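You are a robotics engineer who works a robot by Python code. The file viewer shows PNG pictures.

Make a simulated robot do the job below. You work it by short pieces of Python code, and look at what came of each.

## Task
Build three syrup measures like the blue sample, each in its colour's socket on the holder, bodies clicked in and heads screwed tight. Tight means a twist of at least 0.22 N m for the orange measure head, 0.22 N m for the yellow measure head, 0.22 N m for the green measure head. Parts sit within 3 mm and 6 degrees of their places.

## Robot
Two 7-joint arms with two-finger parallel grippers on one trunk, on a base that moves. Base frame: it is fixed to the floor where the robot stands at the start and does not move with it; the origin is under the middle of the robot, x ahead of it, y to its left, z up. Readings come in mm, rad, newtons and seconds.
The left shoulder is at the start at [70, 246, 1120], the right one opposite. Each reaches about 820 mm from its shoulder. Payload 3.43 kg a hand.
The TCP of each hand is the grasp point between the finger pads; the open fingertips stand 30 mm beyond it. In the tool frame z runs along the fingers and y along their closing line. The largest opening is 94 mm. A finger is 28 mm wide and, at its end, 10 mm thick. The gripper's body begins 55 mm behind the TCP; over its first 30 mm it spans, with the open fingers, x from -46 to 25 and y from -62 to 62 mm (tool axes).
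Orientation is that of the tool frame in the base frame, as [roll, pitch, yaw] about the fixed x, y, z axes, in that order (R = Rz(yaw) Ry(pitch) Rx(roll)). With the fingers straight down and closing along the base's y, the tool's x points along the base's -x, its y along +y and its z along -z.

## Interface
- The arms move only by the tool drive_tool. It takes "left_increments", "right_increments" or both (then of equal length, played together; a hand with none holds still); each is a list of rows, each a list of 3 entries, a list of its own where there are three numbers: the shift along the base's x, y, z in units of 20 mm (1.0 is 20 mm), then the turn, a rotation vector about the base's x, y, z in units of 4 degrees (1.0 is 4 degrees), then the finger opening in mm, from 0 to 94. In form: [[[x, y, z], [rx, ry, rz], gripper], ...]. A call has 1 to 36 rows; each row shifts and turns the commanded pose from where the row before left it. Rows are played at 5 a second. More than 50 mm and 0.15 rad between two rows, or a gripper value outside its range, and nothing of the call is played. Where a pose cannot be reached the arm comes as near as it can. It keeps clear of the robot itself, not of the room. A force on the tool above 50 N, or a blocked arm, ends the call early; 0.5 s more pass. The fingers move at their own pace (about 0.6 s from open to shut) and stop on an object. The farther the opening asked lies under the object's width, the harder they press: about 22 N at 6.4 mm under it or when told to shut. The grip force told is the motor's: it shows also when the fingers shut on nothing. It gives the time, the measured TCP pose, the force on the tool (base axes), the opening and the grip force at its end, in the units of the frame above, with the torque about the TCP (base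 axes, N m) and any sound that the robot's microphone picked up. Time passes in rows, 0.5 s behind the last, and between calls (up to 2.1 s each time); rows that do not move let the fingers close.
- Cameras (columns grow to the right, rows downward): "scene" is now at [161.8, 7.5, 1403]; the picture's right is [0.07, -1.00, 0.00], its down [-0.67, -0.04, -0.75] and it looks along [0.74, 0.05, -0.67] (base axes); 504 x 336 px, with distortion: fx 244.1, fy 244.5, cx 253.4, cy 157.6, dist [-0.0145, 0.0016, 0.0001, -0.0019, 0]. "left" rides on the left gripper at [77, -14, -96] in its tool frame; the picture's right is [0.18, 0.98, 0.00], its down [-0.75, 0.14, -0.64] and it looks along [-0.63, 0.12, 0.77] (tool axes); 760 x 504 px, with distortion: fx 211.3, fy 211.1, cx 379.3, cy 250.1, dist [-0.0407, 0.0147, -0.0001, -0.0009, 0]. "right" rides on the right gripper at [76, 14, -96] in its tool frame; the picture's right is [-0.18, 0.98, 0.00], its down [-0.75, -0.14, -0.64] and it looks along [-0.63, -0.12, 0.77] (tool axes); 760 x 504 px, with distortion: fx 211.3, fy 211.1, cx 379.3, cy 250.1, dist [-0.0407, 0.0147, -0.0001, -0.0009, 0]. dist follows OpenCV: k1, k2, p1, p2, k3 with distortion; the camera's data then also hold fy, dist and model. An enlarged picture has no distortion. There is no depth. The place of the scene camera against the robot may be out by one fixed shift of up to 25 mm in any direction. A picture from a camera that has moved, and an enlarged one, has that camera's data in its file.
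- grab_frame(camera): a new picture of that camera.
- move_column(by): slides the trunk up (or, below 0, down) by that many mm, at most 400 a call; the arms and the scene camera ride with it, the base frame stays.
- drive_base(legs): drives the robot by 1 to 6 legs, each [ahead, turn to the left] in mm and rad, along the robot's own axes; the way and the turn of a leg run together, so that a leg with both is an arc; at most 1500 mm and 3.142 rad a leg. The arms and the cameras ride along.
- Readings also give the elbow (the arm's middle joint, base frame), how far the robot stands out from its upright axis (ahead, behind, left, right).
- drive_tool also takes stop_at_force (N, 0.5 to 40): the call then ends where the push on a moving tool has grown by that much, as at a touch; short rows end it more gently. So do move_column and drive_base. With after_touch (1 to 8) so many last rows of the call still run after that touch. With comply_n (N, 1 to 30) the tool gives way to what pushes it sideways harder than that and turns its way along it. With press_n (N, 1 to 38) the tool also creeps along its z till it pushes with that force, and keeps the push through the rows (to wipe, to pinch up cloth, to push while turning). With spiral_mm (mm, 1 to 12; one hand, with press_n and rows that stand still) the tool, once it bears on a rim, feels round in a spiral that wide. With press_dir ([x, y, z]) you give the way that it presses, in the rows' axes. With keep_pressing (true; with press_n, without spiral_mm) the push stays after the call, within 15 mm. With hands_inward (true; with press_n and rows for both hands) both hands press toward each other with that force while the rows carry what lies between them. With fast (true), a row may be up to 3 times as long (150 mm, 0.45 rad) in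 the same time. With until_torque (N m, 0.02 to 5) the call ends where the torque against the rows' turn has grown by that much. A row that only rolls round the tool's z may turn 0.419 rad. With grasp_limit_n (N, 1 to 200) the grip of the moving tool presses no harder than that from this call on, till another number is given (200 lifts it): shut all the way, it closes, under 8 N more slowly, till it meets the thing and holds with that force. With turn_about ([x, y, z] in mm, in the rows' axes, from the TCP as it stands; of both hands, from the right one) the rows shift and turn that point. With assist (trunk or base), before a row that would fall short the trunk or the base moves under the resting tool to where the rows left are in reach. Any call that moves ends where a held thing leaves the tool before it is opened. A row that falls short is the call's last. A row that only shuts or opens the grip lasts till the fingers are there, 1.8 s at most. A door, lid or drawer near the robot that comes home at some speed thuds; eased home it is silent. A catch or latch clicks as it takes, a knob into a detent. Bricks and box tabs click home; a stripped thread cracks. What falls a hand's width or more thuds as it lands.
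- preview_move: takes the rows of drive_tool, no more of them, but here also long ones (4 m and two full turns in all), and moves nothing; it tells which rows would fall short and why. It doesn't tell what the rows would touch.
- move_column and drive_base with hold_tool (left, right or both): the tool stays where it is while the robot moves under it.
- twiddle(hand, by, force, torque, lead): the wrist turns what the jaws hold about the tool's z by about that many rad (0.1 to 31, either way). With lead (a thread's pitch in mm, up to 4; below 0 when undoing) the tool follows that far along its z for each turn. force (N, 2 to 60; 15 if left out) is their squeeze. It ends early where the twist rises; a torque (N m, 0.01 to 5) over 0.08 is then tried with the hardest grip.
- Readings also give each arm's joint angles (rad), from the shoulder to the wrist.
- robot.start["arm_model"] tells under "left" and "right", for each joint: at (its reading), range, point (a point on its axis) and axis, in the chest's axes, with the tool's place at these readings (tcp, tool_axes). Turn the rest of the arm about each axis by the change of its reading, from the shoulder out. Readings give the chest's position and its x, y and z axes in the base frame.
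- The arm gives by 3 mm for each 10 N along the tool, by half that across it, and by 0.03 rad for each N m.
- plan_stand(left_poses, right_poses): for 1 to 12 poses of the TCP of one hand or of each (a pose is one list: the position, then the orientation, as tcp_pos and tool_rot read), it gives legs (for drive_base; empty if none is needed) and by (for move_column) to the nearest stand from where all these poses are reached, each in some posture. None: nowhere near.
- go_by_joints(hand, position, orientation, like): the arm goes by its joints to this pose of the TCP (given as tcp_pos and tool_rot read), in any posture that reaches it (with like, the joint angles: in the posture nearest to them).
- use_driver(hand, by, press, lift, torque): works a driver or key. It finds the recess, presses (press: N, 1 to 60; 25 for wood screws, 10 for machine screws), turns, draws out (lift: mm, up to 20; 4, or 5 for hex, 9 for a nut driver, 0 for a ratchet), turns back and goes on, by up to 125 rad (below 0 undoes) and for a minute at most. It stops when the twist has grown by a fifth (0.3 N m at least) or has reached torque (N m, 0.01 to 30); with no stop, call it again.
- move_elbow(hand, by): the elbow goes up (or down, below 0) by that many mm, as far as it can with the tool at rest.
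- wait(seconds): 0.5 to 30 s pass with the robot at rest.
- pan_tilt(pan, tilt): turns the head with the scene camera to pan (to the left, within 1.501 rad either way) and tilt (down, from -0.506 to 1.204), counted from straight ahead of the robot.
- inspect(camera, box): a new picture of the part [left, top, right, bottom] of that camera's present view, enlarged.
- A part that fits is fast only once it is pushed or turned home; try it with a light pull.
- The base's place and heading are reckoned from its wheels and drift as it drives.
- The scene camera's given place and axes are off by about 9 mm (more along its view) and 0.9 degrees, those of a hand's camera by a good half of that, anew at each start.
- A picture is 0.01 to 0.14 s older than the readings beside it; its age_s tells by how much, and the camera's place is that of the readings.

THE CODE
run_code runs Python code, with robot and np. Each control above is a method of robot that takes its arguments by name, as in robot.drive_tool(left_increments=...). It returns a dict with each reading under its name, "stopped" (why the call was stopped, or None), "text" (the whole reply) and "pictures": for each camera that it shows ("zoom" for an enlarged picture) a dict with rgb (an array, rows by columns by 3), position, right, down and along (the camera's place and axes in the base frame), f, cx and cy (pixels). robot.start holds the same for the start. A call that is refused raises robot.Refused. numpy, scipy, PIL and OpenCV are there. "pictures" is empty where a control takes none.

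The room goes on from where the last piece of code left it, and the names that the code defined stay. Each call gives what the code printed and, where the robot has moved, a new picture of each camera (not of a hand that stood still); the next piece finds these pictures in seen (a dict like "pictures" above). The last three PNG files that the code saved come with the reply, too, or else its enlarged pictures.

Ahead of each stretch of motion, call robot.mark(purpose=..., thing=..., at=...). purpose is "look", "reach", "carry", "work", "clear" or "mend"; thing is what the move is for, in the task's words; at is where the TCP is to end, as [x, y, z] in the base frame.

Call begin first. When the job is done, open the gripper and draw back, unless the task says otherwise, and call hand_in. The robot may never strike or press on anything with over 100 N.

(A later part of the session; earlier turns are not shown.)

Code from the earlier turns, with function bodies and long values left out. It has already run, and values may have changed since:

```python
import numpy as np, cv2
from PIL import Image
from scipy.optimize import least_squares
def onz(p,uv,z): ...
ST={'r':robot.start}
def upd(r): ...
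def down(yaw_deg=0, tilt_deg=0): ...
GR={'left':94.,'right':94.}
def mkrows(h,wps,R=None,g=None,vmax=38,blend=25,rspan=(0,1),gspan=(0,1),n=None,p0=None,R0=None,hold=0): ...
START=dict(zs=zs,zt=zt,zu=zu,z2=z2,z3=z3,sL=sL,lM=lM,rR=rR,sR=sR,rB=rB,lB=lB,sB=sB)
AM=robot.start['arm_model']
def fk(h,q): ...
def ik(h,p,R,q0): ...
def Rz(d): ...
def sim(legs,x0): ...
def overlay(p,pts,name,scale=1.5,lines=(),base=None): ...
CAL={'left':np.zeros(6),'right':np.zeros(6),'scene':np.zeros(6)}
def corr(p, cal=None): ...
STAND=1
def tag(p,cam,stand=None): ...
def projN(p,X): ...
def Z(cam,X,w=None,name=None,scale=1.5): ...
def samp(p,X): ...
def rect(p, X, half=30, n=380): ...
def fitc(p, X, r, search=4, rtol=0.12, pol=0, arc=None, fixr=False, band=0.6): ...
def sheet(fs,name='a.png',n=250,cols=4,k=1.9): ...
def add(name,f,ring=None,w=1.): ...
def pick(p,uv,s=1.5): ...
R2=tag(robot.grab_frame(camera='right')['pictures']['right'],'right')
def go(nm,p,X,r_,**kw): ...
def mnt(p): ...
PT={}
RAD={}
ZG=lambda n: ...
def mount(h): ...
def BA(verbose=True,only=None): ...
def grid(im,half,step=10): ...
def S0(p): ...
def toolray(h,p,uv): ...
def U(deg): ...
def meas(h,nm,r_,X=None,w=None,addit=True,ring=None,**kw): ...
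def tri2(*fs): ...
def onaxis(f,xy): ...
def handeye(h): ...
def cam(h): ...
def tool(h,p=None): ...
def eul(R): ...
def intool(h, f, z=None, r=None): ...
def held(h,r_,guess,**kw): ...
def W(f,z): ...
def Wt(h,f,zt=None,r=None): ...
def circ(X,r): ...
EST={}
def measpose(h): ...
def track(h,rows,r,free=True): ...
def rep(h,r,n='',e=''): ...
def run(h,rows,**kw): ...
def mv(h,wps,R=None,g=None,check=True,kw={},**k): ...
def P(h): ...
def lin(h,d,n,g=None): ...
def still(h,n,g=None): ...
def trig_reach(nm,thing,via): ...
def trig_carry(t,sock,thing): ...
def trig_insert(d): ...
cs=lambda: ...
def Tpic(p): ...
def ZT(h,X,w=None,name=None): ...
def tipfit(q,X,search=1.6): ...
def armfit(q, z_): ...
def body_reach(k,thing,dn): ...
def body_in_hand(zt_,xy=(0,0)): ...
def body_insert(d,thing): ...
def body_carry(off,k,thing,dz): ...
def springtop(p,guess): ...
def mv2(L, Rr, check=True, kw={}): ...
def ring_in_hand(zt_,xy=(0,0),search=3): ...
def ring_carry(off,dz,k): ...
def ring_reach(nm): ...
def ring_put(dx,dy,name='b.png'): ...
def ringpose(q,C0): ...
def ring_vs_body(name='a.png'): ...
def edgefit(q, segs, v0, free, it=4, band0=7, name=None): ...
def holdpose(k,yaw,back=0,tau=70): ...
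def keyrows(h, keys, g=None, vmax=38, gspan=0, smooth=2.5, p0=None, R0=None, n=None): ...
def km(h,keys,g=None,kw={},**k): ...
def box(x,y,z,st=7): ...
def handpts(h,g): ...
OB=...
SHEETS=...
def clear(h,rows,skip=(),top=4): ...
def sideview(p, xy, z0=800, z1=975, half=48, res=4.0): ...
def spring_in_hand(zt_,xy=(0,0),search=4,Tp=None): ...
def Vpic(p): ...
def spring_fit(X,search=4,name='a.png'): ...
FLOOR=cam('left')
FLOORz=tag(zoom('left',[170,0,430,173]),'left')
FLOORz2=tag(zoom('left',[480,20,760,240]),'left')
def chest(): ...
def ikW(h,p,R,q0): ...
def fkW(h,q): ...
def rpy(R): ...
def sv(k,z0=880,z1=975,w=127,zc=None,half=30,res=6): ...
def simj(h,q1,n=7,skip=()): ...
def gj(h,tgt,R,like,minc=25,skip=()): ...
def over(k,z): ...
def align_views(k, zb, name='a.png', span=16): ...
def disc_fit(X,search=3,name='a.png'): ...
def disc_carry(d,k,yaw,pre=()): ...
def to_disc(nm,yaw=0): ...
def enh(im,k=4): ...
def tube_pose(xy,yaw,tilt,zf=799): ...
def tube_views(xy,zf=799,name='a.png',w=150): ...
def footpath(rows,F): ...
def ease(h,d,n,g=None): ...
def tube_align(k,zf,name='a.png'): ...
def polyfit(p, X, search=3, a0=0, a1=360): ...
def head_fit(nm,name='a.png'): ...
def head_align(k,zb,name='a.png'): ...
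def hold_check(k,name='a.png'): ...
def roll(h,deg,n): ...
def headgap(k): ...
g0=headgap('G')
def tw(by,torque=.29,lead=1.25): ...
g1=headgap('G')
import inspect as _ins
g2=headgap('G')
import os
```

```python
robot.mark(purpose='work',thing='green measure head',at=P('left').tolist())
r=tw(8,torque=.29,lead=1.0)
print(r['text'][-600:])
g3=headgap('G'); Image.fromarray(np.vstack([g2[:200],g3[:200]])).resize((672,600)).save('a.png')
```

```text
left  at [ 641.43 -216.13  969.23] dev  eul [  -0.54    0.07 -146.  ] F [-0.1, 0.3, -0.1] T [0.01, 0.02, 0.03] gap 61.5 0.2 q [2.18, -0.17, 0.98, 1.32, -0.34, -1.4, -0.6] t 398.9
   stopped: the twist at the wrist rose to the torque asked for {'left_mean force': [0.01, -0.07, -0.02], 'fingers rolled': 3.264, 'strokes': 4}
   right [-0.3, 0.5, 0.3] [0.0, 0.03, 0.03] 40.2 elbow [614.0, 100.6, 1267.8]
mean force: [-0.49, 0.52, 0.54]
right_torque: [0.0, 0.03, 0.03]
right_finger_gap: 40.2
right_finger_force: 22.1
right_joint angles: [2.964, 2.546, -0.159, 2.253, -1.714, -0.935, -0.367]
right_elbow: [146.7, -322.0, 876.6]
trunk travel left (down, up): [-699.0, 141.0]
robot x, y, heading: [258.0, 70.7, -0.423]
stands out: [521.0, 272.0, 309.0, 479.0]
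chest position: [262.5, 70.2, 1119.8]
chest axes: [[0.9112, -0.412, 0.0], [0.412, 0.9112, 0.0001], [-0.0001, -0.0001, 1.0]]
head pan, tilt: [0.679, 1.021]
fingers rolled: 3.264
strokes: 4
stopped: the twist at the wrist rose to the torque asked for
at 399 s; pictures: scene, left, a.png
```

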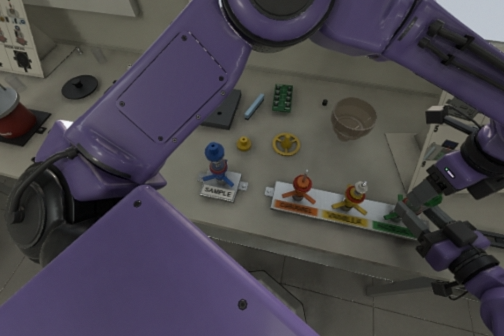

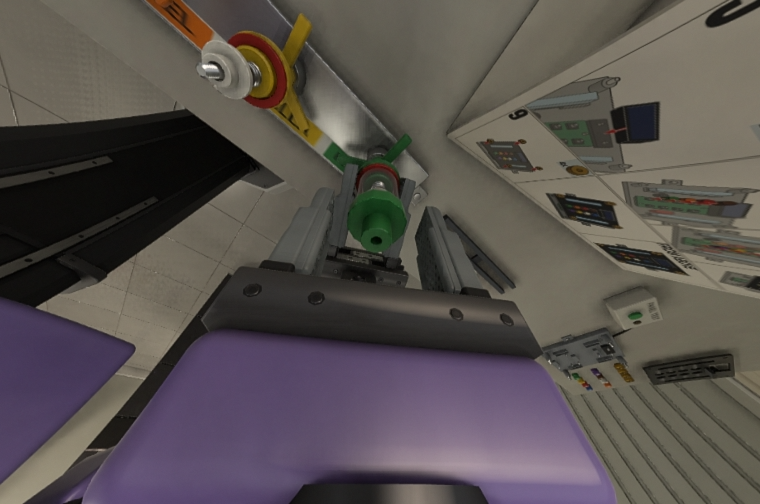

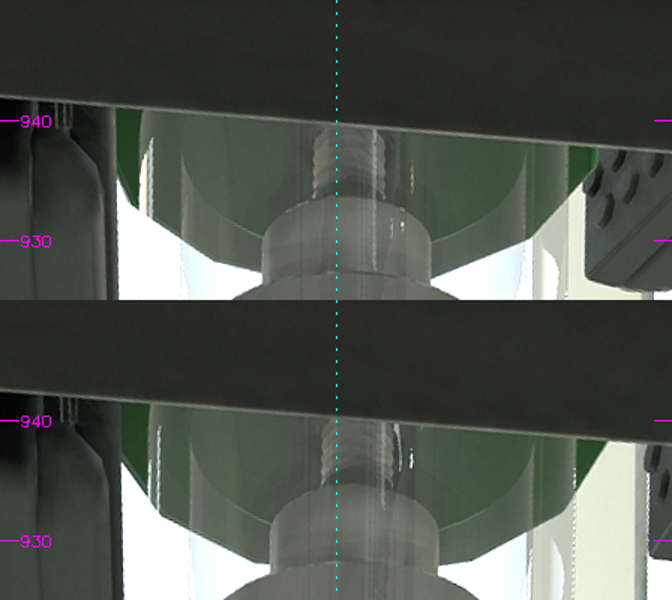

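```python
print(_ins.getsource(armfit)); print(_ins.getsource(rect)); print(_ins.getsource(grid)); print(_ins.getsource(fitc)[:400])
z=Z('left',np.r_[PT['sockG'][:2],838],w=200)
Image.fromarray(grid(rect(z,np.r_[PT['sockG'][:2],838.5],60,720),60,10)).save('a.png')
z=Z('left',np.r_[PT['sockY'][:2],838],w=200)
Image.fromarray(grid(rect(z,np.r_[PT['sockY'][:2],838.5],60,720),60,10)).save('b.png')
print(PT); print(OB); print(SHEETS); print(STAND)
```

```text
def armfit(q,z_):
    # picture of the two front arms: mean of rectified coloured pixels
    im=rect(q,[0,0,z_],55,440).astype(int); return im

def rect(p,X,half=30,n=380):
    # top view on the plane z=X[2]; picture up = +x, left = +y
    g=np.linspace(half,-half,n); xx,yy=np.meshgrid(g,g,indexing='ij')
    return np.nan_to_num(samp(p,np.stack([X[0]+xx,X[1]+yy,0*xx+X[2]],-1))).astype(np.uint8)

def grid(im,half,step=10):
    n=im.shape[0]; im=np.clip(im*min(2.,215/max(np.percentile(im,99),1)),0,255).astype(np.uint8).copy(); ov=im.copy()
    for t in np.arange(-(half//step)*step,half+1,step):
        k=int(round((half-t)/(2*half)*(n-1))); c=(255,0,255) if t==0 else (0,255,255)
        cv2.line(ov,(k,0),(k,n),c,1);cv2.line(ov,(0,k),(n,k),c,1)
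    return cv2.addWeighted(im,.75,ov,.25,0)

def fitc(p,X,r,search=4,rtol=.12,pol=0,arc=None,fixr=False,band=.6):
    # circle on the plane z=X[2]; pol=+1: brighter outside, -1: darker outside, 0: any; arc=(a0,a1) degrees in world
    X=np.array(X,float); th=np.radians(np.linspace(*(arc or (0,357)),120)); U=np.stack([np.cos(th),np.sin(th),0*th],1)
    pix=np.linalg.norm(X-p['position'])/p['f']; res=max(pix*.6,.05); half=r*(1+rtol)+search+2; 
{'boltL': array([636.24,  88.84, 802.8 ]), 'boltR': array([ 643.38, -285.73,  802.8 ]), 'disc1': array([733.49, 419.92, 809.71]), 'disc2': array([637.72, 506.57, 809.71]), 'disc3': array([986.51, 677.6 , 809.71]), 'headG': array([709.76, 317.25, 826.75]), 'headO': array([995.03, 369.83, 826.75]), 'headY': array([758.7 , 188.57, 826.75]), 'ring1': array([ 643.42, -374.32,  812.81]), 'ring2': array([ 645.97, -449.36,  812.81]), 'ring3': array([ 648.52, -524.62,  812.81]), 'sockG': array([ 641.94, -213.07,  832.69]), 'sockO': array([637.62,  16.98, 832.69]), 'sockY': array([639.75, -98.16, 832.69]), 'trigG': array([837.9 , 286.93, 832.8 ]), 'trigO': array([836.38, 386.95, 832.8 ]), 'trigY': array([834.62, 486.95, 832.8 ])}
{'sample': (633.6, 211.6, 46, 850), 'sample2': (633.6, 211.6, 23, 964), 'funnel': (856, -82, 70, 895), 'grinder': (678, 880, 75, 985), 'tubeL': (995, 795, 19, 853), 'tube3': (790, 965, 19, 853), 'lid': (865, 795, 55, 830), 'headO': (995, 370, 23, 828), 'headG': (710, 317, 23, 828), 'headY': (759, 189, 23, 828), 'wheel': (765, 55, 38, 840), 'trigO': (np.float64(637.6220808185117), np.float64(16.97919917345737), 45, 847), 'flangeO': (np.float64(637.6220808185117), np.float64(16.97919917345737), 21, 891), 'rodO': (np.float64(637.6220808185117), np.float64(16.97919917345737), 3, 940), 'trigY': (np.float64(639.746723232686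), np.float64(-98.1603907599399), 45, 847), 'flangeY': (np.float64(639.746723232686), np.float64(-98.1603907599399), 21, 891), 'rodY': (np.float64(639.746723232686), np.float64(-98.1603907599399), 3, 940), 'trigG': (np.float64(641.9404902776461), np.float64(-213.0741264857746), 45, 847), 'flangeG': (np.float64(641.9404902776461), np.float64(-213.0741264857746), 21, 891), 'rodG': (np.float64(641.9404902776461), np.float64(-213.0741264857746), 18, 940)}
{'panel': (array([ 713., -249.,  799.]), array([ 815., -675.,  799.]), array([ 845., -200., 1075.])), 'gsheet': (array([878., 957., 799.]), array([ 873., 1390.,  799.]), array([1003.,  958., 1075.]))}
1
at 399 s; pictures: a.png, b.png
```

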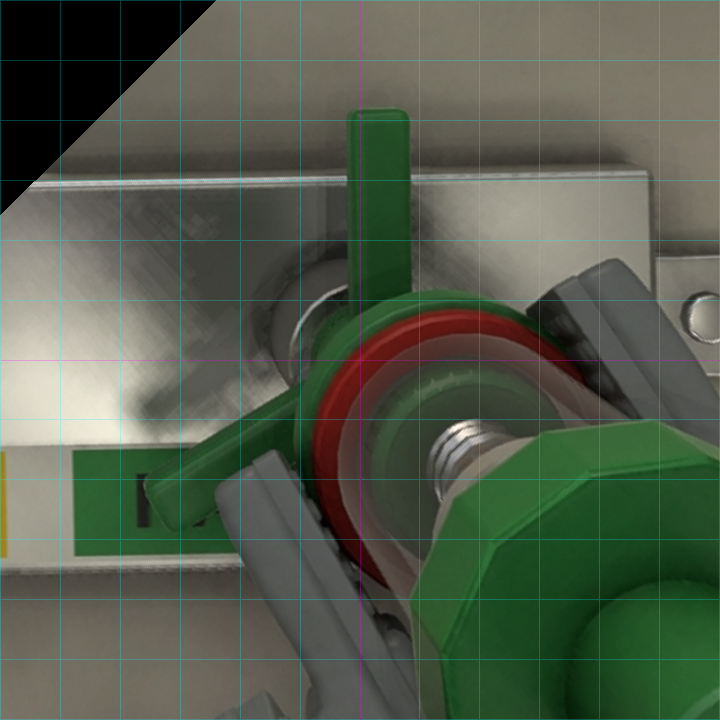

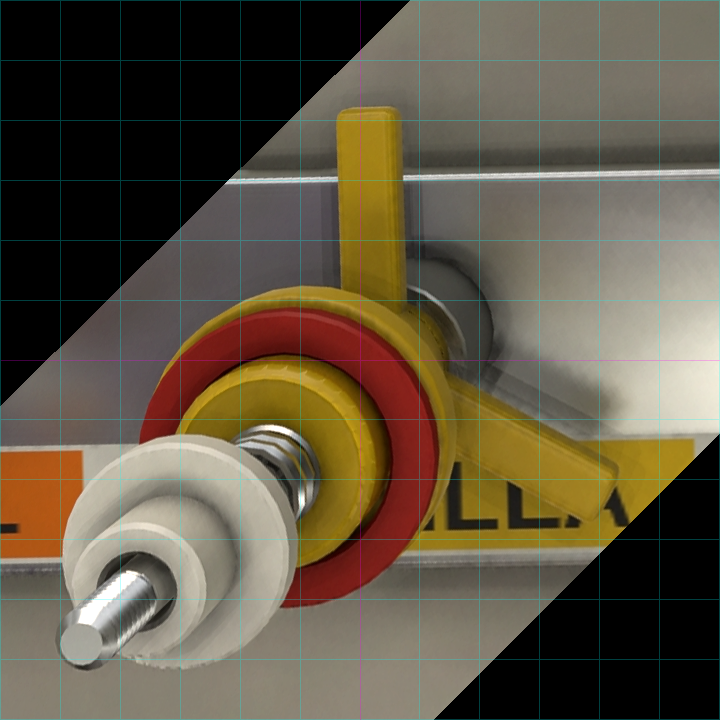

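```python
for nm,p_ in (('FLOOR',FLOOR),('FLOORz',FLOORz),('FLOORz2',FLOORz2)):
    print(nm,p_['cam'] if 'cam' in p_ else None,p_['position'],p_['along'],p_['rgb'].shape)
Image.fromarray(np.clip(FLOOR['rgb']*1.4,0,255).astype(np.uint8)).save('a.png')
im=rect(FLOOR,[200,400,0],1000,900); Image.fromarray(grid(im,1000,100)).save('b.png')
Image.fromarray(np.clip(FLOORz['rgb']*1.4,0,255).astype(np.uint8)).save('c.png')
```

```text
FLOOR left [523.95 407.27 994.19] [ 0.25  0.11 -0.96] (504, 760, 3)
FLOORz left [523.95 407.27 994.19] [ 0.25  0.11 -0.96] (505, 760, 3)
FLOORz2 left [523.95 407.27 994.19] [ 0.25  0.11 -0.96] (505, 760, 3)
at 399 s; pictures: a.png, b.png, c.png
```

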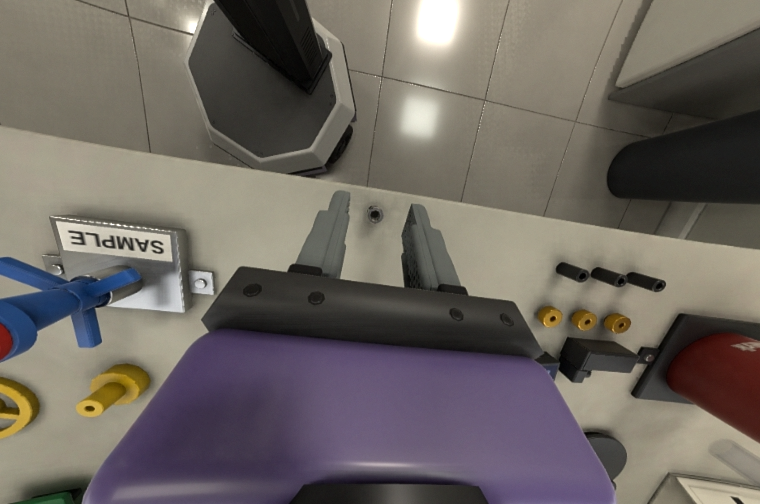

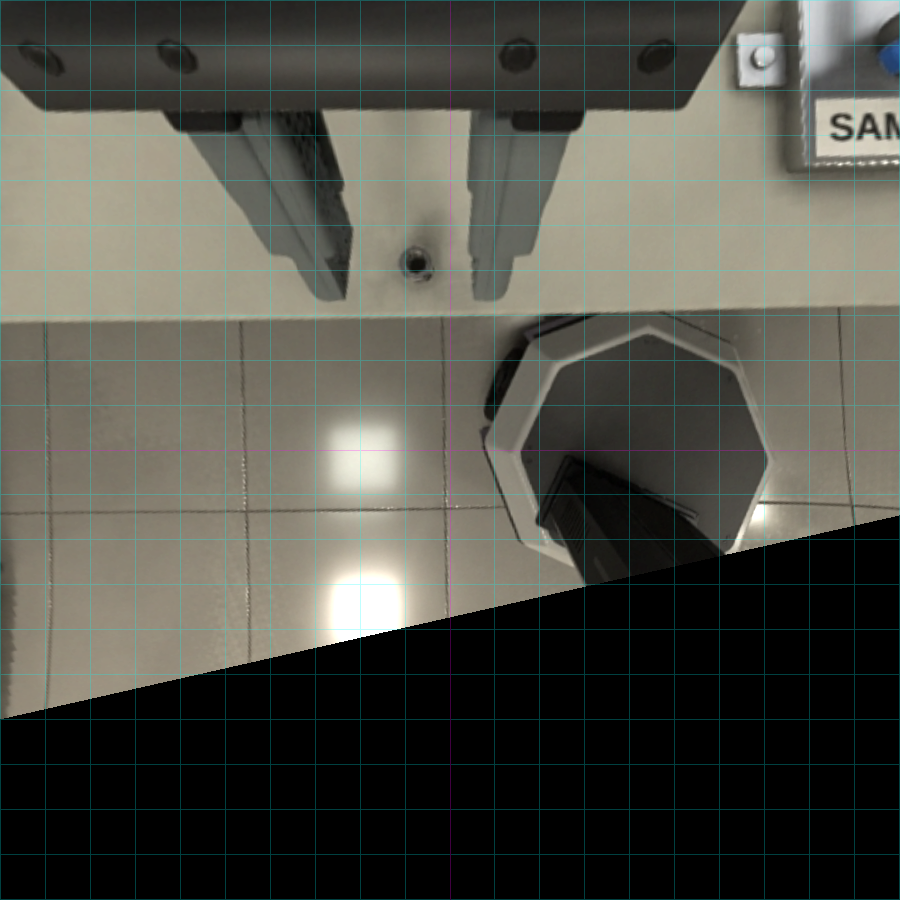

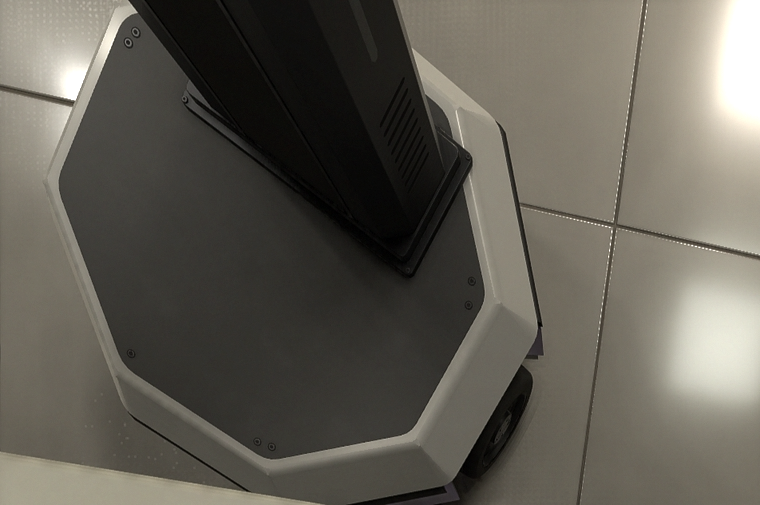

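```python
print(robot.start['stands out']); print(CAL)
BP=np.array([(238,118),(80,292),(-110,292),(-272,125),(-272,-125),(-110,-292),(80,-292),(238,-118)],float)
BPd=np.vstack([np.linspace(BP[i],BP[(i+1)%8],20) for i in range(8)])
def baseclear(tr):
    o=[]
    for x,y,h in tr:
        c,s=np.cos(h),np.sin(h); W_=BPd@np.array([[c,s],[-s,c]])+[x,y]
        dl=np.hypot(np.maximum(546-W_[:,0],0),np.maximum(np.maximum(436-W_[:,1],W_[:,1]-476),0)).min(); o.append((dl,584-W_[:,0].max()))
    return np.array(o)
A0=(262,72,np.radians(-24.3))
def solve(a,h1,goal=(257,342,-45)):
    f=lambda v: sim([[-a,np.radians(h1+24.3)],[-v[0],0],[v[1],np.radians(goal[2]-h1)]],A0)[-1][:2]-goal[:2]
    v=least_squares(f,[300,100]).x; lg=[[-a,np.radians(h1+24.3)],[-v[0],0],[v[1],np.radians(goal[2]-h1)]]; tr=sim(lg,A0); bc=baseclear(tr)
    print(a,h1,np.round(v),'leg',bc[:,0].min().round(),bc[:,0].argmin(),'shelf',bc[:,1].min().round(),bc[:,1].argmin(),'end',bc[-1].round()); return lg
for a in (40,70,100,130):
    for h1 in(-80,-88,-95): solve(a,h1)
```

```text
[511.0, 272.0, 425.0, 314.0]
{'left': array([ 1.9 ,  2.48, -0.41,  1.86,  0.88, -5.36]), 'right': array([ 1.98, -0.87,  5.86, -5.57, 10.3 , -1.32]), 'scene': array([11.24, 13.06, -5.51,  6.91, -5.67,  7.22])}
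40 -80 [423. 202.] leg 27.0 119 shelf 42.0 33 end [27. 64.]
40 -88 [300.  68.] leg 10.0 104 shelf 39.0 29 end [27. 64.]
40 -95 [223. -17.] leg 0.0 82 shelf 19.0 95 end [27. 64.]
70 -80 [440. 248.] leg 27.0 119 shelf 58.0 0 end [27. 64.]
70 -88 [314. 110.] leg 19.0 104 shelf 53.0 28 end [27. 64.]
70 -95 [235.  23.] leg 0.0 78 shelf 31.0 96 end [27. 64.]
100 -80 [457. 293.] leg 27.0 119 shelf 59.0 0 end [27. 64.]
100 -88 [328. 152.] leg 26.0 113 shelf 59.0 0 end [27. 64.]
100 -95 [247.  63.] leg 8.0 107 shelf 42.0 99 end [27. 64.]
130 -80 [474. 339.] leg 27.0 119 shelf 59.0 0 end [27. 64.]
130 -88 [342. 194.] leg 27.0 119 shelf 59.0 0 end [27. 64.]
130 -95 [259. 103.] leg 14.0 105 shelf 52.0 103 end [27. 64.]
at 399 s; pictures: none, as the robot has not moved
```

```python
SB=(250,337,-45)
def ikS(stand,h,p,R,q0,cz=1120):
    Rb=Rz(stand[2]); q,e=ik(h,Rb.T@(np.array(p,float)-[stand[0],stand[1],cz]),Rb.T@R,np.array(q0,float))
    el=Rb@fk(h,q)[2][3]+[stand[0],stand[1],cz]; return q,e,el
qL=[2.0,.7,-1.0,1.2,.3,-.6,-.6]
for nm,p_,y_,t_ in [('spring3',np.r_[1020,903,812]-down(39,35)@[0,0,24],39,35),('spring3 25',np.r_[1020,903,812]-down(39,25)@[0,0,24],39,25),('disc3',[986.5,677.6,834.5],25,0),('tubeL',tube_pose([995,795],33,15)[0],33,15),('tubeL0',tube_pose([995,795],33,0)[0],33,0),('tube3',tube_pose([790,965],90,0)[0],90,0),('Y',[639.7,-98,990],-90,0),('O',[637.6,17,990],-90,0),('headO',[995,370,831],0,0),('headY',[759,189,831],-45,0)]:
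    q,e,el=ikS(SB,'left',p_,down(y_,t_),qL); print(nm,round(e,1),np.round(q,2),el.round())
print()
for k_ in 'YO':
  for y_ in(-15,0):
    for bk in (0,85):
      for q0_ in ([2.97,2.5,-.16,2.2,-1.7,-.94,-.37],robot.start['right_joint angles']):
        q,e,el=ikS(SB,'right',*holdpose(k_,y_,bk),q0_); print(k_,y_,bk,round(e,1),np.round(q,2),el.round())
print(robot.start['right_joint angles'],robot.start['left_joint angles'],AM['right']['range'])
```

```text
spring3 0.0 [ 2.25  1.25 -0.99  0.83  0.73 -0.45 -0.22] [ 718.  617. 1150.]
spring3 25 0.0 [ 1.76  1.39 -0.48  0.42  0.59 -0.89  0.15] [ 706.  635. 1101.]
disc3 0.0 [ 2.21  0.89 -0.87  1.09  0.69 -1.09  0.14] [ 744.  529. 1203.]
tubeL 0.0 [ 2.36  1.   -1.09  1.05  0.74 -0.85 -0.02] [ 730.  570. 1206.]
tubeL0 0.0 [ 1.95  1.28 -0.61  0.42  0.69 -1.51  0.4 ] [ 723.  611. 1122.]
tube3 0.0 [ 2.32  1.39 -1.73  0.79  1.49 -1.5   0.68] [ 688.  657. 1139.]
Y 0.0 [ 2.2  -0.35  0.4   0.91  0.3  -1.49  0.2 ] [ 560.  219. 1256.]
O 0.0 [ 2.64 -0.31  0.31  1.6   0.44 -1.13 -0.13] [ 517.  283. 1346.]
headO 0.0 [ 2.07  0.35 -0.53  1.27  0.68 -0.98  0.2 ] [ 728.  367. 1225.]
headY 0.0 [ 2.37 -0.13 -0.1   1.92  0.5  -0.55 -0.17] [ 606.  280. 1305.]

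Y -15 0 126.7 [ 2.92  2.52 -0.38  2.29 -2.8  -0.55  0.42] [ -7.  19. 879.]
Y -15 0 0.0 [ 2.26 -0.35  0.15  1.96 -0.53  1.17 -0.16] [ 360.   26. 1269.]
Y -15 85 56.7 [ 2.92  2.52 -0.35  2.4  -2.72 -0.73  0.47] [ -8.  18. 879.]
Y -15 85 0.0 [ 2.44 -0.35  0.16  2.29 -0.62  1.37 -0.2 ] [ 338.   48. 1308.]
Y 0 0 129.2 [ 2.92  2.52 -0.3   2.25 -2.19 -0.55 -0.18] [ -8.  17. 880.]
Y 0 0 0.0 [ 2.06  0.33  0.44  1.89 -0.97  0.79 -0.46] [ 251. -126. 1228.]
Y 0 85 61.1 [ 2.92  2.52 -0.18  2.32 -2.04 -0.73 -0.15] [ -9.  14. 882.]
Y 0 85 0.0 [ 2.21  0.65  0.37  2.17 -1.03  0.72 -0.6 ] [ 154. -150. 1240.]
O -15 0 126.0 [ 2.92  2.52 -0.52  2.39 -2.81 -0.66  0.47] [ -7.  23. 877.]
O -15 0 0.0 [ 2.29 -0.35  0.48  2.09 -0.25  1.27 -0.53] [ 359.   38. 1276.]
O -15 85 71.6 [ 2.92  2.52 -0.53  2.46 -2.81 -0.77  0.53] [ -7.  23. 877.]
O -15 85 0.0 [ 2.48 -0.35  0.55  2.41 -0.28  1.46 -0.51] [ 335.   65. 1316.]
O 0 0 113.6 [ 2.92  2.52 -0.53  2.35 -2.65 -0.55  0.19] [ -7.  23. 877.]
O 0 0 0.0 [ 2.3  -0.35  0.33  2.08 -0.67  1.24 -0.31] [ 357.   35. 1278.]
O 0 85 43.7 [ 2.92  2.52 -0.47  2.46 -2.55 -0.74  0.23] [ -7.  21. 878.]
O 0 85 0.0 [ 2.4  -0.12  0.33  2.38 -0.8   1.35 -0.5 ] [ 307.   -7. 1313.]
[2.96, 0.024, 0.768, 1.916, 0.209, -1.316, 1.197] [2.808, -0.11, -0.407, 1.847, 0.602, -1.223, -0.157] [[-1.15192, 2.96706], [-0.40143, 2.56563], [-2.56563, 2.56563], [0.03491, 2.51327], [-2.86234, 2.86234], [-2.86234, 2.86234], [-3.00197, 3.00197]]
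at 399 s; pictures: none, as the robot has not moved
```

```python
c_=[]
for n_,v_ in list(globals().items()):
    if isinstance(v_,dict) and 'rgb' in v_ and 'position' in v_ and v_['f']<260 and not n_.startswith('_'):
        c_.append(n_); print(n_,v_.get('cam'),np.round(v_['position']),np.round(v_['along'],2),np.round(v_['down'],2))
print(type(START), START.keys() if isinstance(START,dict) else None)
Image.fromarray(np.clip(robot.start['pictures']['right']['rgb']*1.4,0,255).astype(np.uint8)).save('a.png')
Image.fromarray(np.clip(cam('left')['rgb']*1.5,0,255).astype(np.uint8)).save('b.png')
print(robot.start['right_tcp_pos'],robot.start['right_elbow'])
```

```text
sc None [ 162.    8. 1403.] [ 0.74  0.05 -0.67] [-0.67 -0.04 -0.75]
L2 left [ 758.  232. 1149.] [ 0.62 -0.16 -0.77] [ 0.74 -0.18  0.64]
R2 right [ 582. -308. 1174.] [-0.09 -0.64 -0.77] [-0.11 -0.76  0.64]
C2 scene [ 393.   73. 1374.] [ 0.51  0.13 -0.85] [-0.82 -0.21 -0.52]
L3 left [826. 238. 995.] [ 0.21  0.61 -0.77] [0.24 0.73 0.64]
sc0 scene [ 152.   -7. 1397.] [ 0.75  0.07 -0.66] [-0.66 -0.05 -0.75]
sc1 scene [ 382.   58. 1372.] [ 0.51  0.14 -0.85] [-0.82 -0.21 -0.53]
FLOOR left [524. 407. 994.] [ 0.25  0.11 -0.96] [0.95 0.15 0.26]
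<class 'dict'> dict_keys(['zs', 'zt', 'zu', 'z2', 'z3', 'sL', 'lM', 'rR', 'sR', 'rB', 'lB', 'sB'])
[359.3, -4.5, 1091.2] [146.4, -233.5, 1402.9]
at 399 s; pictures: a.png, b.png
```

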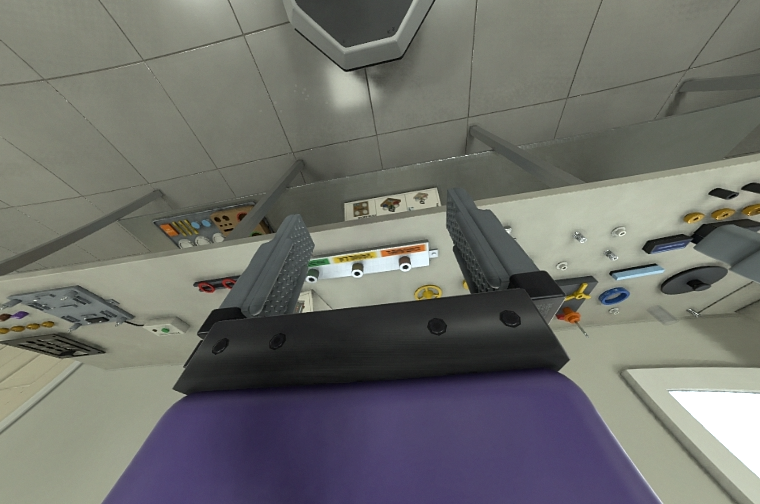

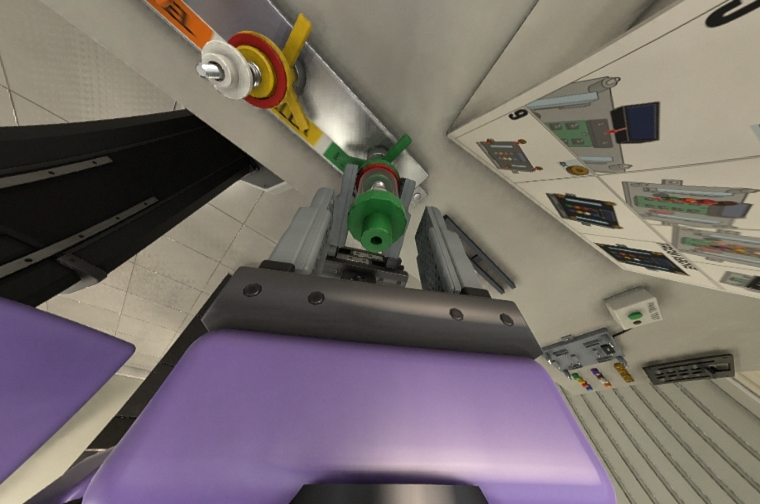

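```python
pl=cam('left')
ims=[grid(rect(p_,[0,-200,0],1500,600),1500,250) for p_ in (pl,R2)]
Image.fromarray(np.hstack(ims)).save('a.png')
Image.fromarray(np.clip(R2['rgb']*1.4,0,255).astype(np.uint8)).save('b.png')
for uv_ in [(100,340),(60,430),(150,350),(75,455)]: print(uv_,onz(pl,*uv_,0) if onz.__code__.co_argcount==4 else onz(pl,uv_,0))
```

```text
(100, 340) [-3007.32   451.41     0.  ]
(60, 430) [-9262.78   609.29     0.  ]
(150, 350) [-2924.42    25.84     0.  ]
(75, 455) [-14727.82    137.32      0.  ]
at 399 s; pictures: a.png, b.png
```

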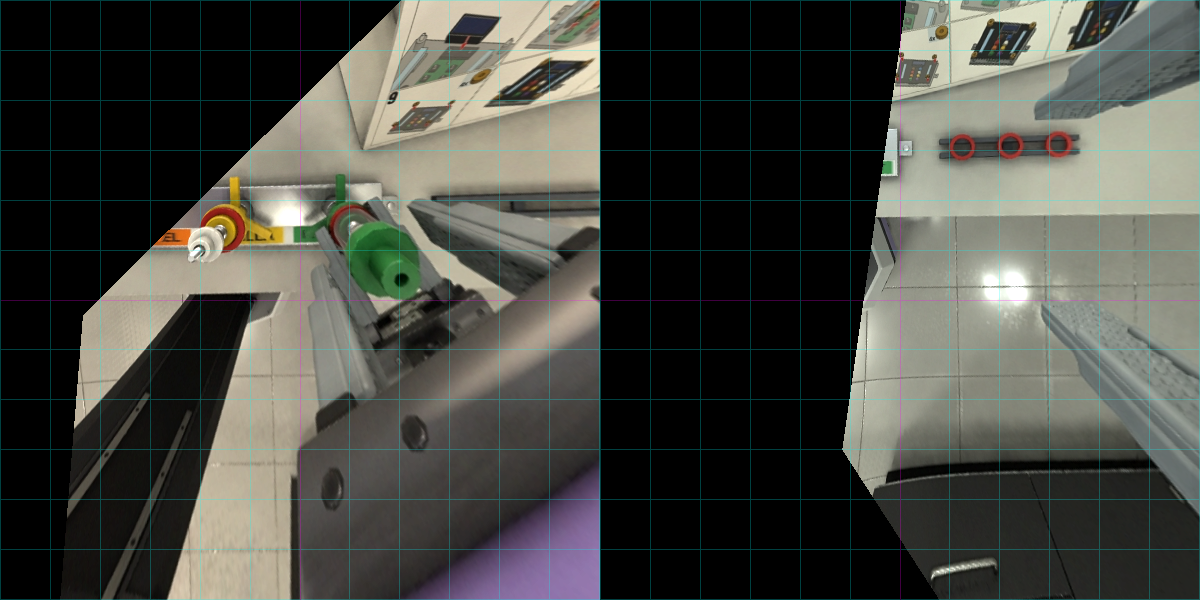

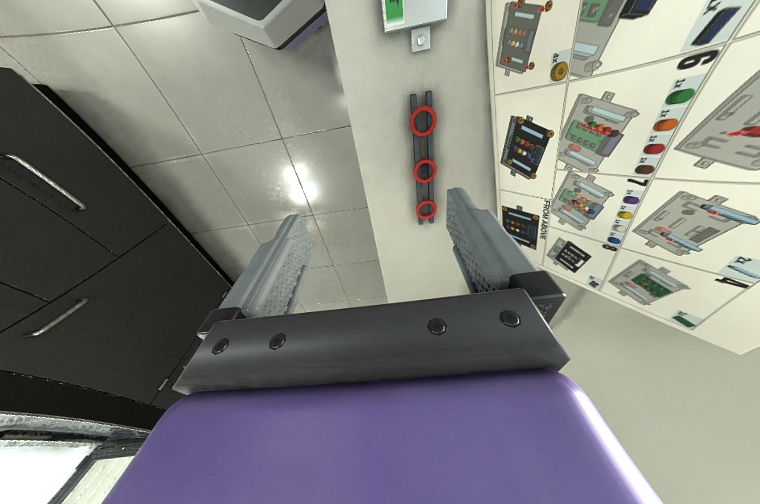

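```python
OB['rodG']=(641.9,-213.1,23,964)
pR,RR=EST['right']; pL,RL=EST['left']
for back,upz in ((90,0),(110,10),(130,20)):
    tgt=pR-RR[:,2]*back+[0,0,upz]
    rows=still('right',2,60)+mkrows('right',[pR-RR[:,2]*50,tgt],RR,60,p0=pR,R0=RR); print(back,tgt.round(),robot.preview_move(right_increments=rows)['text'][:150])
    q,e=ikW('right',tgt,RR,ST['r']['right_joint angles']); print(np.round(q,2),e)
def simq(h,q0,q1,n=9):
    ps=[fkW(h,q0+(q1-q0)*t) for t in np.linspace(0,1,n)]
    for p_,R_,pts in ps: print('   ',p_.round(),np.round(R_[:,2],2),'elbow',pts[3].round(),'wrist',pts[5].round())
q0=ikW('right',pR-RR[:,2]*110+[0,0,10],RR,ST['r']['right_joint angles'])[0]
for tgt,y_,t_ in (([530,-400,1000],5,45),([560,-330,1040],10,50),([480,-420,980],0,35)):
    q1,e=ikW('right',tgt,down(y_,t_),[2.4,.7,.37,2.17,-1.03,.3,-.6]); print(tgt,np.round(q1,2),round(e,1)); simq('right',q0,q1,7)
```

```text
90 [ 553. -265.  921.] every row is in reach
[ 2.65  2.52  0.23  2.42 -1.4  -1.05 -0.49] 0.000488049272485631
110 [ 537. -275.  938.] every row is in reach
[ 2.6   2.52  0.34  2.46 -1.31 -1.1  -0.48] 0.0006070184710149002
130 [ 521. -284.  955.] every row is in reach
[ 2.57  2.51  0.45  2.46 -1.19 -1.17 -0.48] 7.613257479769041
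[530, -400, 1000] [ 2.92 -0.04 -0.53  2.39 -1.84  0.9   0.61] 0.0
    [ 537. -275.  938.] [ 0.81  0.47 -0.34] elbow [  66. -306.  910.] wrist [ 383. -365. 1003.]
    [ 559. -251.  936.] [ 0.76  0.5  -0.42] elbow [  84. -399.  984.] wrist [ 414. -346. 1015.]
    [ 563. -244.  919.] [ 0.72  0.48 -0.51] elbow [ 121. -453. 1084.] wrist [ 427. -335. 1015.]
    [ 556. -262.  901.] [ 0.69  0.42 -0.6 ] elbow [ 168. -459. 1194.] wrist [ 426. -341. 1014.]
    [ 544. -305.  901.] [ 0.67  0.32 -0.67] elbow [ 218. -416. 1294.] wrist [ 416. -365. 1028.]
    [ 534. -358.  933.] [ 0.68  0.19 -0.71] elbow [ 265. -333. 1366.] wrist [ 405. -395. 1067.]
    [ 530. -400. 1000.] [ 0.7   0.06 -0.71] elbow [ 305. -223. 1397.] wrist [ 396. -412. 1134.]
[560, -330, 1040] [ 2.92  1.57  0.39  2.46  1.08  1.02 -2.95] 32.3
    [ 537. -275.  938.] [ 0.81  0.47 -0.34] elbow [  66. -306.  910.] wrist [ 383. -365. 1003.]
    [ 555. -264. 1035.] [0.84 0.55 0.02] elbow [  75. -348.  932.] wrist [ 396. -368. 1030.]
    [ 569. -283. 1109.] [0.85 0.45 0.27] elbow [  86. -384.  961.] wrist [ 408. -368. 1058.]
    [ 592. -314. 1143.] [0.92 0.26 0.3 ] elbow [  98. -414.  997.] wrist [ 418. -364. 1085.]
    [ 615. -337. 1132.] [0.99 0.1  0.1 ] elbow [ 110. -437. 1036.] wrist [ 427. -357. 1113.]
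    [ 618. -338. 1089.] [ 0.96  0.04 -0.26] elbow [ 122. -452. 1080.] wrist [ 435. -346. 1138.]
    [ 584. -316. 1038.] [ 0.75  0.09 -0.65] elbow [ 132. -459. 1126.] wrist [ 441. -333. 1162.]
[480, -420, 980] [ 2.92 -0.06 -0.62  2.42  1.56 -0.81 -1.94] 0.0
    [ 537. -275.  938.] [ 0.81  0.47 -0.34] elbow [  66. -306.  910.] wrist [ 383. -365. 1003.]
    [ 507. -189.  950.] [ 0.49  0.81 -0.33] elbow [  84. -399.  984.] wrist [ 414. -342. 1013.]
    [ 463. -153.  950.] [ 0.2   0.93 -0.31] elbow [ 121. -453. 1085.] wrist [ 424. -330. 1008.]
    [ 442. -161.  943.] [ 0.13  0.94 -0.33] elbow [ 168. -459. 1195.] wrist [ 417. -339. 1005.]
    [ 449. -207.  927.] [ 0.25  0.84 -0.48] elbow [ 219. -415. 1295.] wrist [ 402. -367. 1018.]
    [ 467. -299.  924.] [ 0.43  0.54 -0.72] elbow [ 266. -331. 1367.] wrist [ 385. -401. 1061.]
    [ 480. -420.  980.] [ 0.57  0.   -0.82] elbow [ 304. -220. 1397.] wrist [ 371. -420. 1136.]
at 399 s; pictures: scene
```

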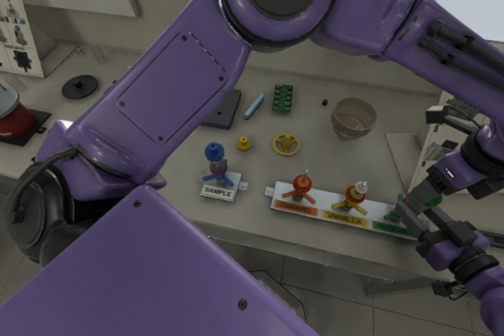

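```python
pR,RR=EST['right']; pL,RL=EST['left']
kL=[(pL+[0,0,60],RL),(np.array([640,-170,1050.]),down(-130)),(np.array([720,0,1060.]),down(-70)),(np.array([740,135,1060.]),down(-20))]
kR=[(pR-RR[:,2]*75,RR),(np.array([525,-310,935.]),down(22,66)),(np.array([515,-390,960.]),down(8,60))]
rl=keyrows('left',kL,52,gspan=.6); n=len(rl)
rr=still('right',2,60)+keyrows('right',kR,60,n=n-2)
print(n); print(robot.preview_move(left_increments=rl,right_increments=rr)['text'])
clear('left',rl,skip=()); clear('right',rr)
clear('left',rl,skip=('rodG',)); 
```

```text
21
every row is in reach
clearance [('rodG', (5.7, 0)), ('other', (35.7, 0)), ('flangeG', (51.3, 0)), ('rodY', (73.7, 0))]
clearance [('rodG', (6.3, 0)), ('flangeG', (8.3, 0)), ('table', (18.5, 1)), ('trigG', (19.2, 0))]
clearance [('other', (35.7, 0)), ('flangeG', (51.3, 0)), ('rodY', (73.7, 0)), ('flangeY', (75.4, 0))]
at 399 s; pictures: scene
```

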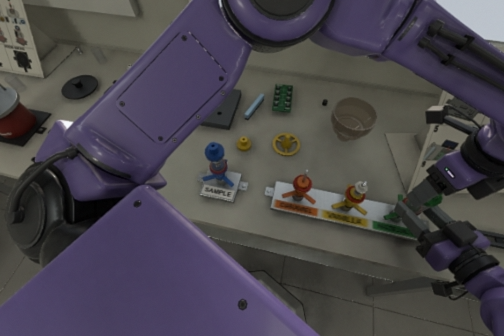

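```python
def both(rl,rr,**kw):
    r=upd(robot.drive_tool(left_increments=rl,right_increments=rr,**kw))
    for h,rows in(('left',rl),('right',rr)): GR[h]=rows[-1][2]; rep(h,r,len(rows),track(h,rows,r))
    print('elbows',r['left_elbow'],r['right_elbow'],r['stands out']); return r
robot.mark(purpose='clear',thing='green measure',at=[740,135,1060])
r=both(rl,rr)
Image.fromarray(np.hstack([sv(k_,820,975,w=260,half=50,res=4) for k_ in 'G'])).save('a.png')
```

```text
left 21 at [ 740.84  135.9  1059.44] dev [ 2.09  2.26 -1.41] eul [  0.01  -0.05 -20.1 ] F [-0.1, -0.2, -0.3] T [-0.03, -0.02, 0.01] gap 52.7 0.1 q [2.96, 0.75, 0.36, 2.1, -0.38, -1.5, 1.15] t 403.7
right 21 at [ 514.77 -389.6   960.24] dev [-0.59  1.    0.59] eul [ -0.06 -60.05   8.06] F [0.7, 0.4, 0.8] T [0.05, -0.02, -0.03] gap 60.3 0.1 q [2.34, 2.27, 0.75, 2.45, -1.46, -0.94, -0.09] t 403.7
elbows [569.4, 411.9, 1330.6] [30.1, -351.3, 984.1] [470.0, 272.0, 514.0, 555.0]
at 404 s; pictures: scene, right, left, a.png
```

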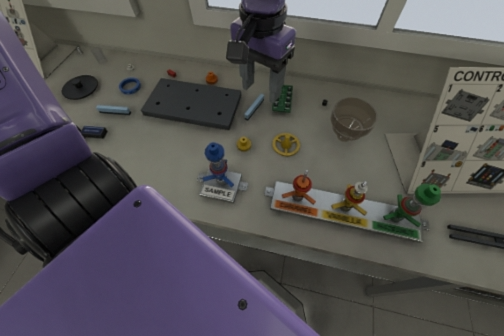

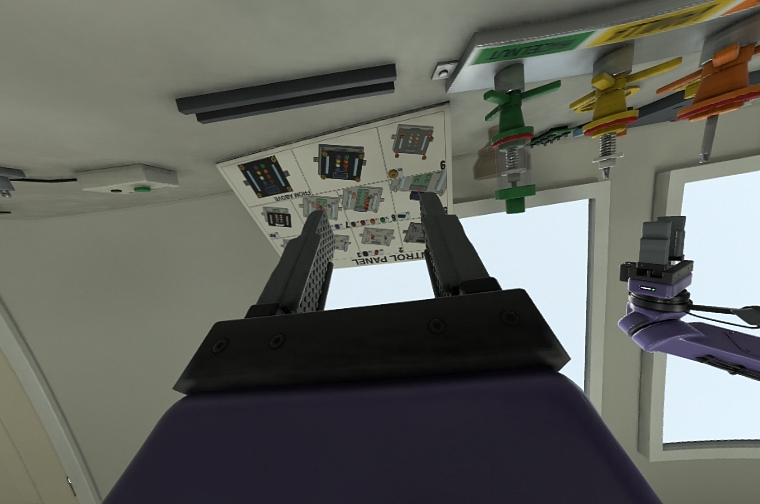

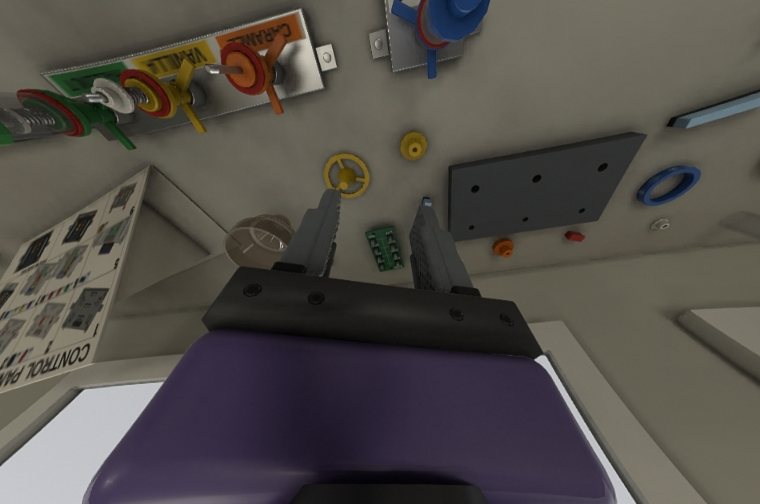

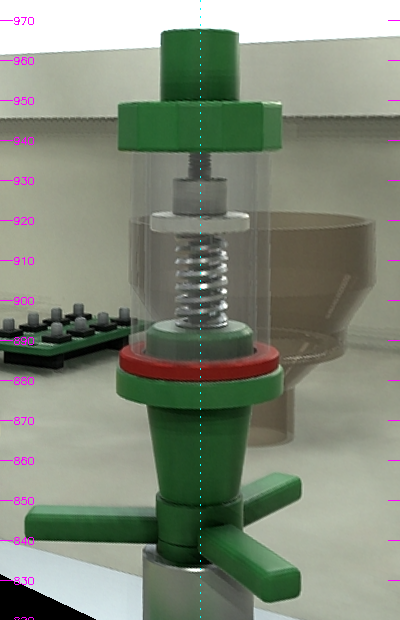

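```python
A0=(258,70.7,-0.423)
lg=solve(110,-86,(247,338,-45)); print(lg); tr=sim(lg,A0); print(tr[[39,79,119]])
# hands and elbows during the drive
r=ST['r']
def ride(X,x): 
    c,s=np.cos(x[2]-A0[2]),np.sin(x[2]-A0[2]); X=np.atleast_2d(np.array(X,float)).copy(); X[:,:2]=(X[:,:2]-A0[:2])@np.array([[c,s],[-s,c]])+x[:2]; return X
for h in('left','right'):
    H=EST[h][0]+handpts(h,GR[h])@EST[h][1].T; print(h,'lowest',H[:,2].min().round(),[ride(EST[h][0],x)[0].round().tolist() for x in tr[::20]], 'xmax',max(ride(H,x)[:,0].max() for x in tr).round())
    print('  elbow',[ride(r[h+'_elbow'],x)[0].round().tolist() for x in tr[::20]])
A_pics={'left':cam('left'),'right':cam('right'),'scene':cam('scene') if False else tag(robot.grab_frame(camera='scene')['pictures']['scene'],'scene')}
A_z={n_:Z('left',X) for n_,X in dict(boltL=PT['boltL'],headY=PT['headY'],headO=PT['headO'],disc3=PT['disc3'],sockO=np.r_[PT['sockO'][:2],900],tubeL=[995,795,825]).items()}
Image.fromarray(enh(A_z['tubeL']['rgb'],3)).save('a.png')
```

```text
110 -86 [342. 180.] leg 37.0 119 shelf 63.0 0 end [37. 74.]
[[-110, np.float64(-1.0768681484805014)], [np.float64(-342.4720881870787), 0], [np.float64(179.97545859373633), np.float64(0.7155849933176751)]]
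[[198.04 156.61  -1.5 ]
 [173.77 498.22  -1.5 ]
 [247.   338.    -0.78]]
left lowest 1029.0 [[740.0, 124.0, 1059.0], [657.0, -96.0, 1059.0], [484.0, -229.0, 1059.0], [472.0, -58.0, 1059.0], [467.0, 105.0, 1059.0], [609.0, 146.0, 1059.0]] xmax 806.0
  elbow [[576.0, 405.0, 1331.0], [660.0, 229.0, 1331.0], [645.0, 53.0, 1331.0], [633.0, 224.0, 1331.0], [624.0, 389.0, 1331.0], [656.0, 467.0, 1331.0]]
right lowest 910.0 [[500.0, -395.0, 960.0], [185.0, -419.0, 960.0], [-86.0, -279.0, 960.0], [-98.0, -108.0, 960.0], [-101.0, 44.0, 960.0], [97.0, -110.0, 960.0]] xmax 537.0
  elbow [[16.0, -344.0, 984.0], [-204.0, -127.0, 984.0], [-282.0, 166.0, 984.0], [-294.0, 337.0, 984.0], [-305.0, 486.0, 984.0], [-249.0, 232.0, 984.0]]
at 404 s; pictures: a.png
```

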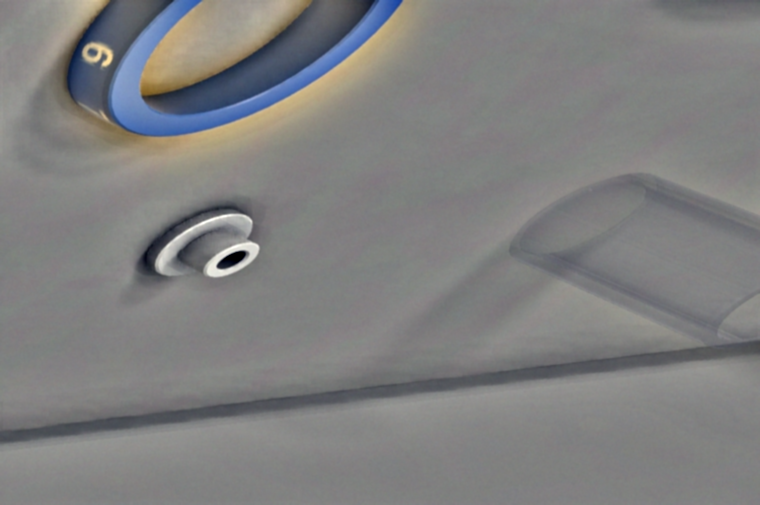

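```python
robot.mark(purpose='reach',thing='clear tube for the yellow measure',at=[712,240,1060])
r=upd(robot.drive_base(legs=[[float(a),float(b)] for a,b in lg]))
print(r['text'])
for h in('left','right'): EST[h]=measpose(h)
```

```text
clock: 410.8
left_tcp_pos: [710.0, 266.0, 1058.9]
left_tool_rot: [3.141, 0.002, 2.476]
left_ft_force: [-1.2, -0.4, 0.1]
left_torque: [0.02, 0.03, -0.02]
left_finger_gap: 52.7
left_finger_force: 0.1
left_joint angles: [2.958, 0.754, 0.374, 2.103, -0.377, -1.504, 1.154]
left_elbow: [625.5, 580.3, 1331.4]
right_tcp_pos: [333.9, -165.8, 960.5]
right_tool_rot: [-3.14, 1.049, 2.976]
right_ft_force: [0.2, 0.0, 0.0]
right_torque: [0.01, 0.03, -0.01]
right_finger_gap: 60.3
right_finger_force: 0.1
right_joint angles: [2.339, 2.272, 0.759, 2.447, -1.456, -0.939, -0.091]
right_elbow: [-119.1, 21.1, 986.4]
trunk travel left (down, up): [-700.0, 140.0]
robot x, y, heading: [234.9, 351.5, -0.732]
stands out: [470.0, 272.0, 516.0, 555.0]
chest position: [233.2, 349.0, 1120.3]
chest axes: [[0.7428, -0.6695, -0.0007], [0.6695, 0.7428, -0.0002], [0.0006, -0.0003, 1.0]]
head pan, tilt: [0.679, 1.021]
at 411 s; pictures: scene, right, left
```

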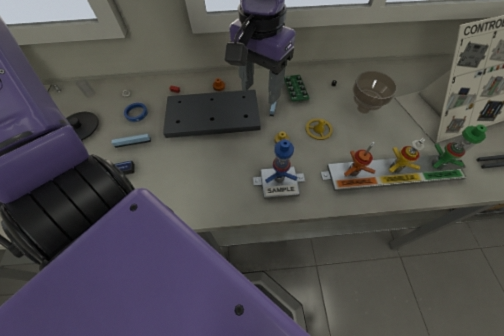

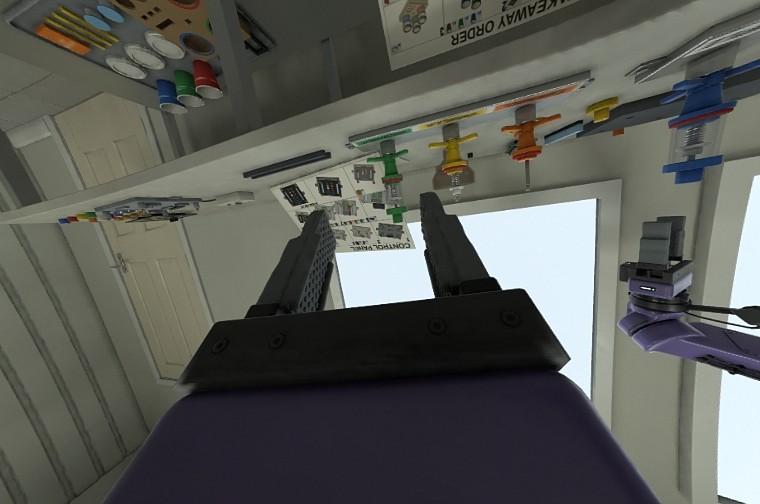

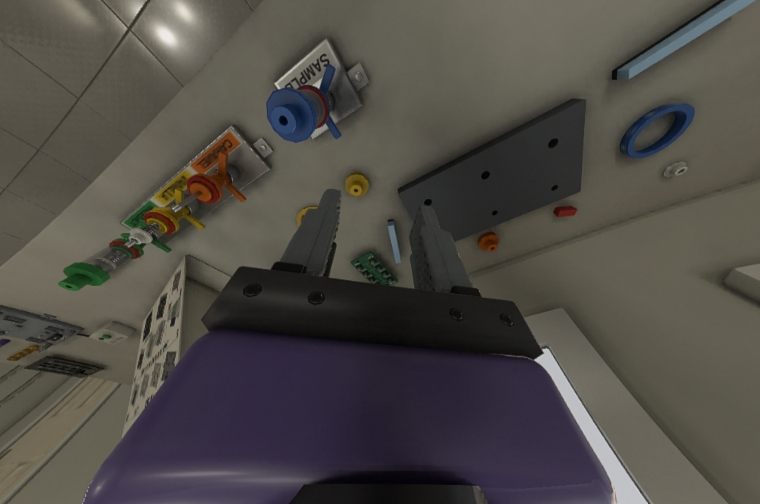

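```python
STAND=2
print(RAD)
B_z={n_:Z('left',X) for n_,X in dict(boltL=PT['boltL'],headY=PT['headY'],headO=PT['headO'],disc3=PT['disc3']).items()}
rowsA=[grid(rect(A_z[n_],PT[n_],35,280),35,10) for n_ in B_z]; rowsB=[grid(rect(B_z[n_],PT[n_],35,280),35,10) for n_ in B_z]
Image.fromarray(np.vstack([np.hstack(rowsA),np.hstack(rowsB)])).save('a.png')
```

```text
{}
at 411 s; pictures: a.png
```

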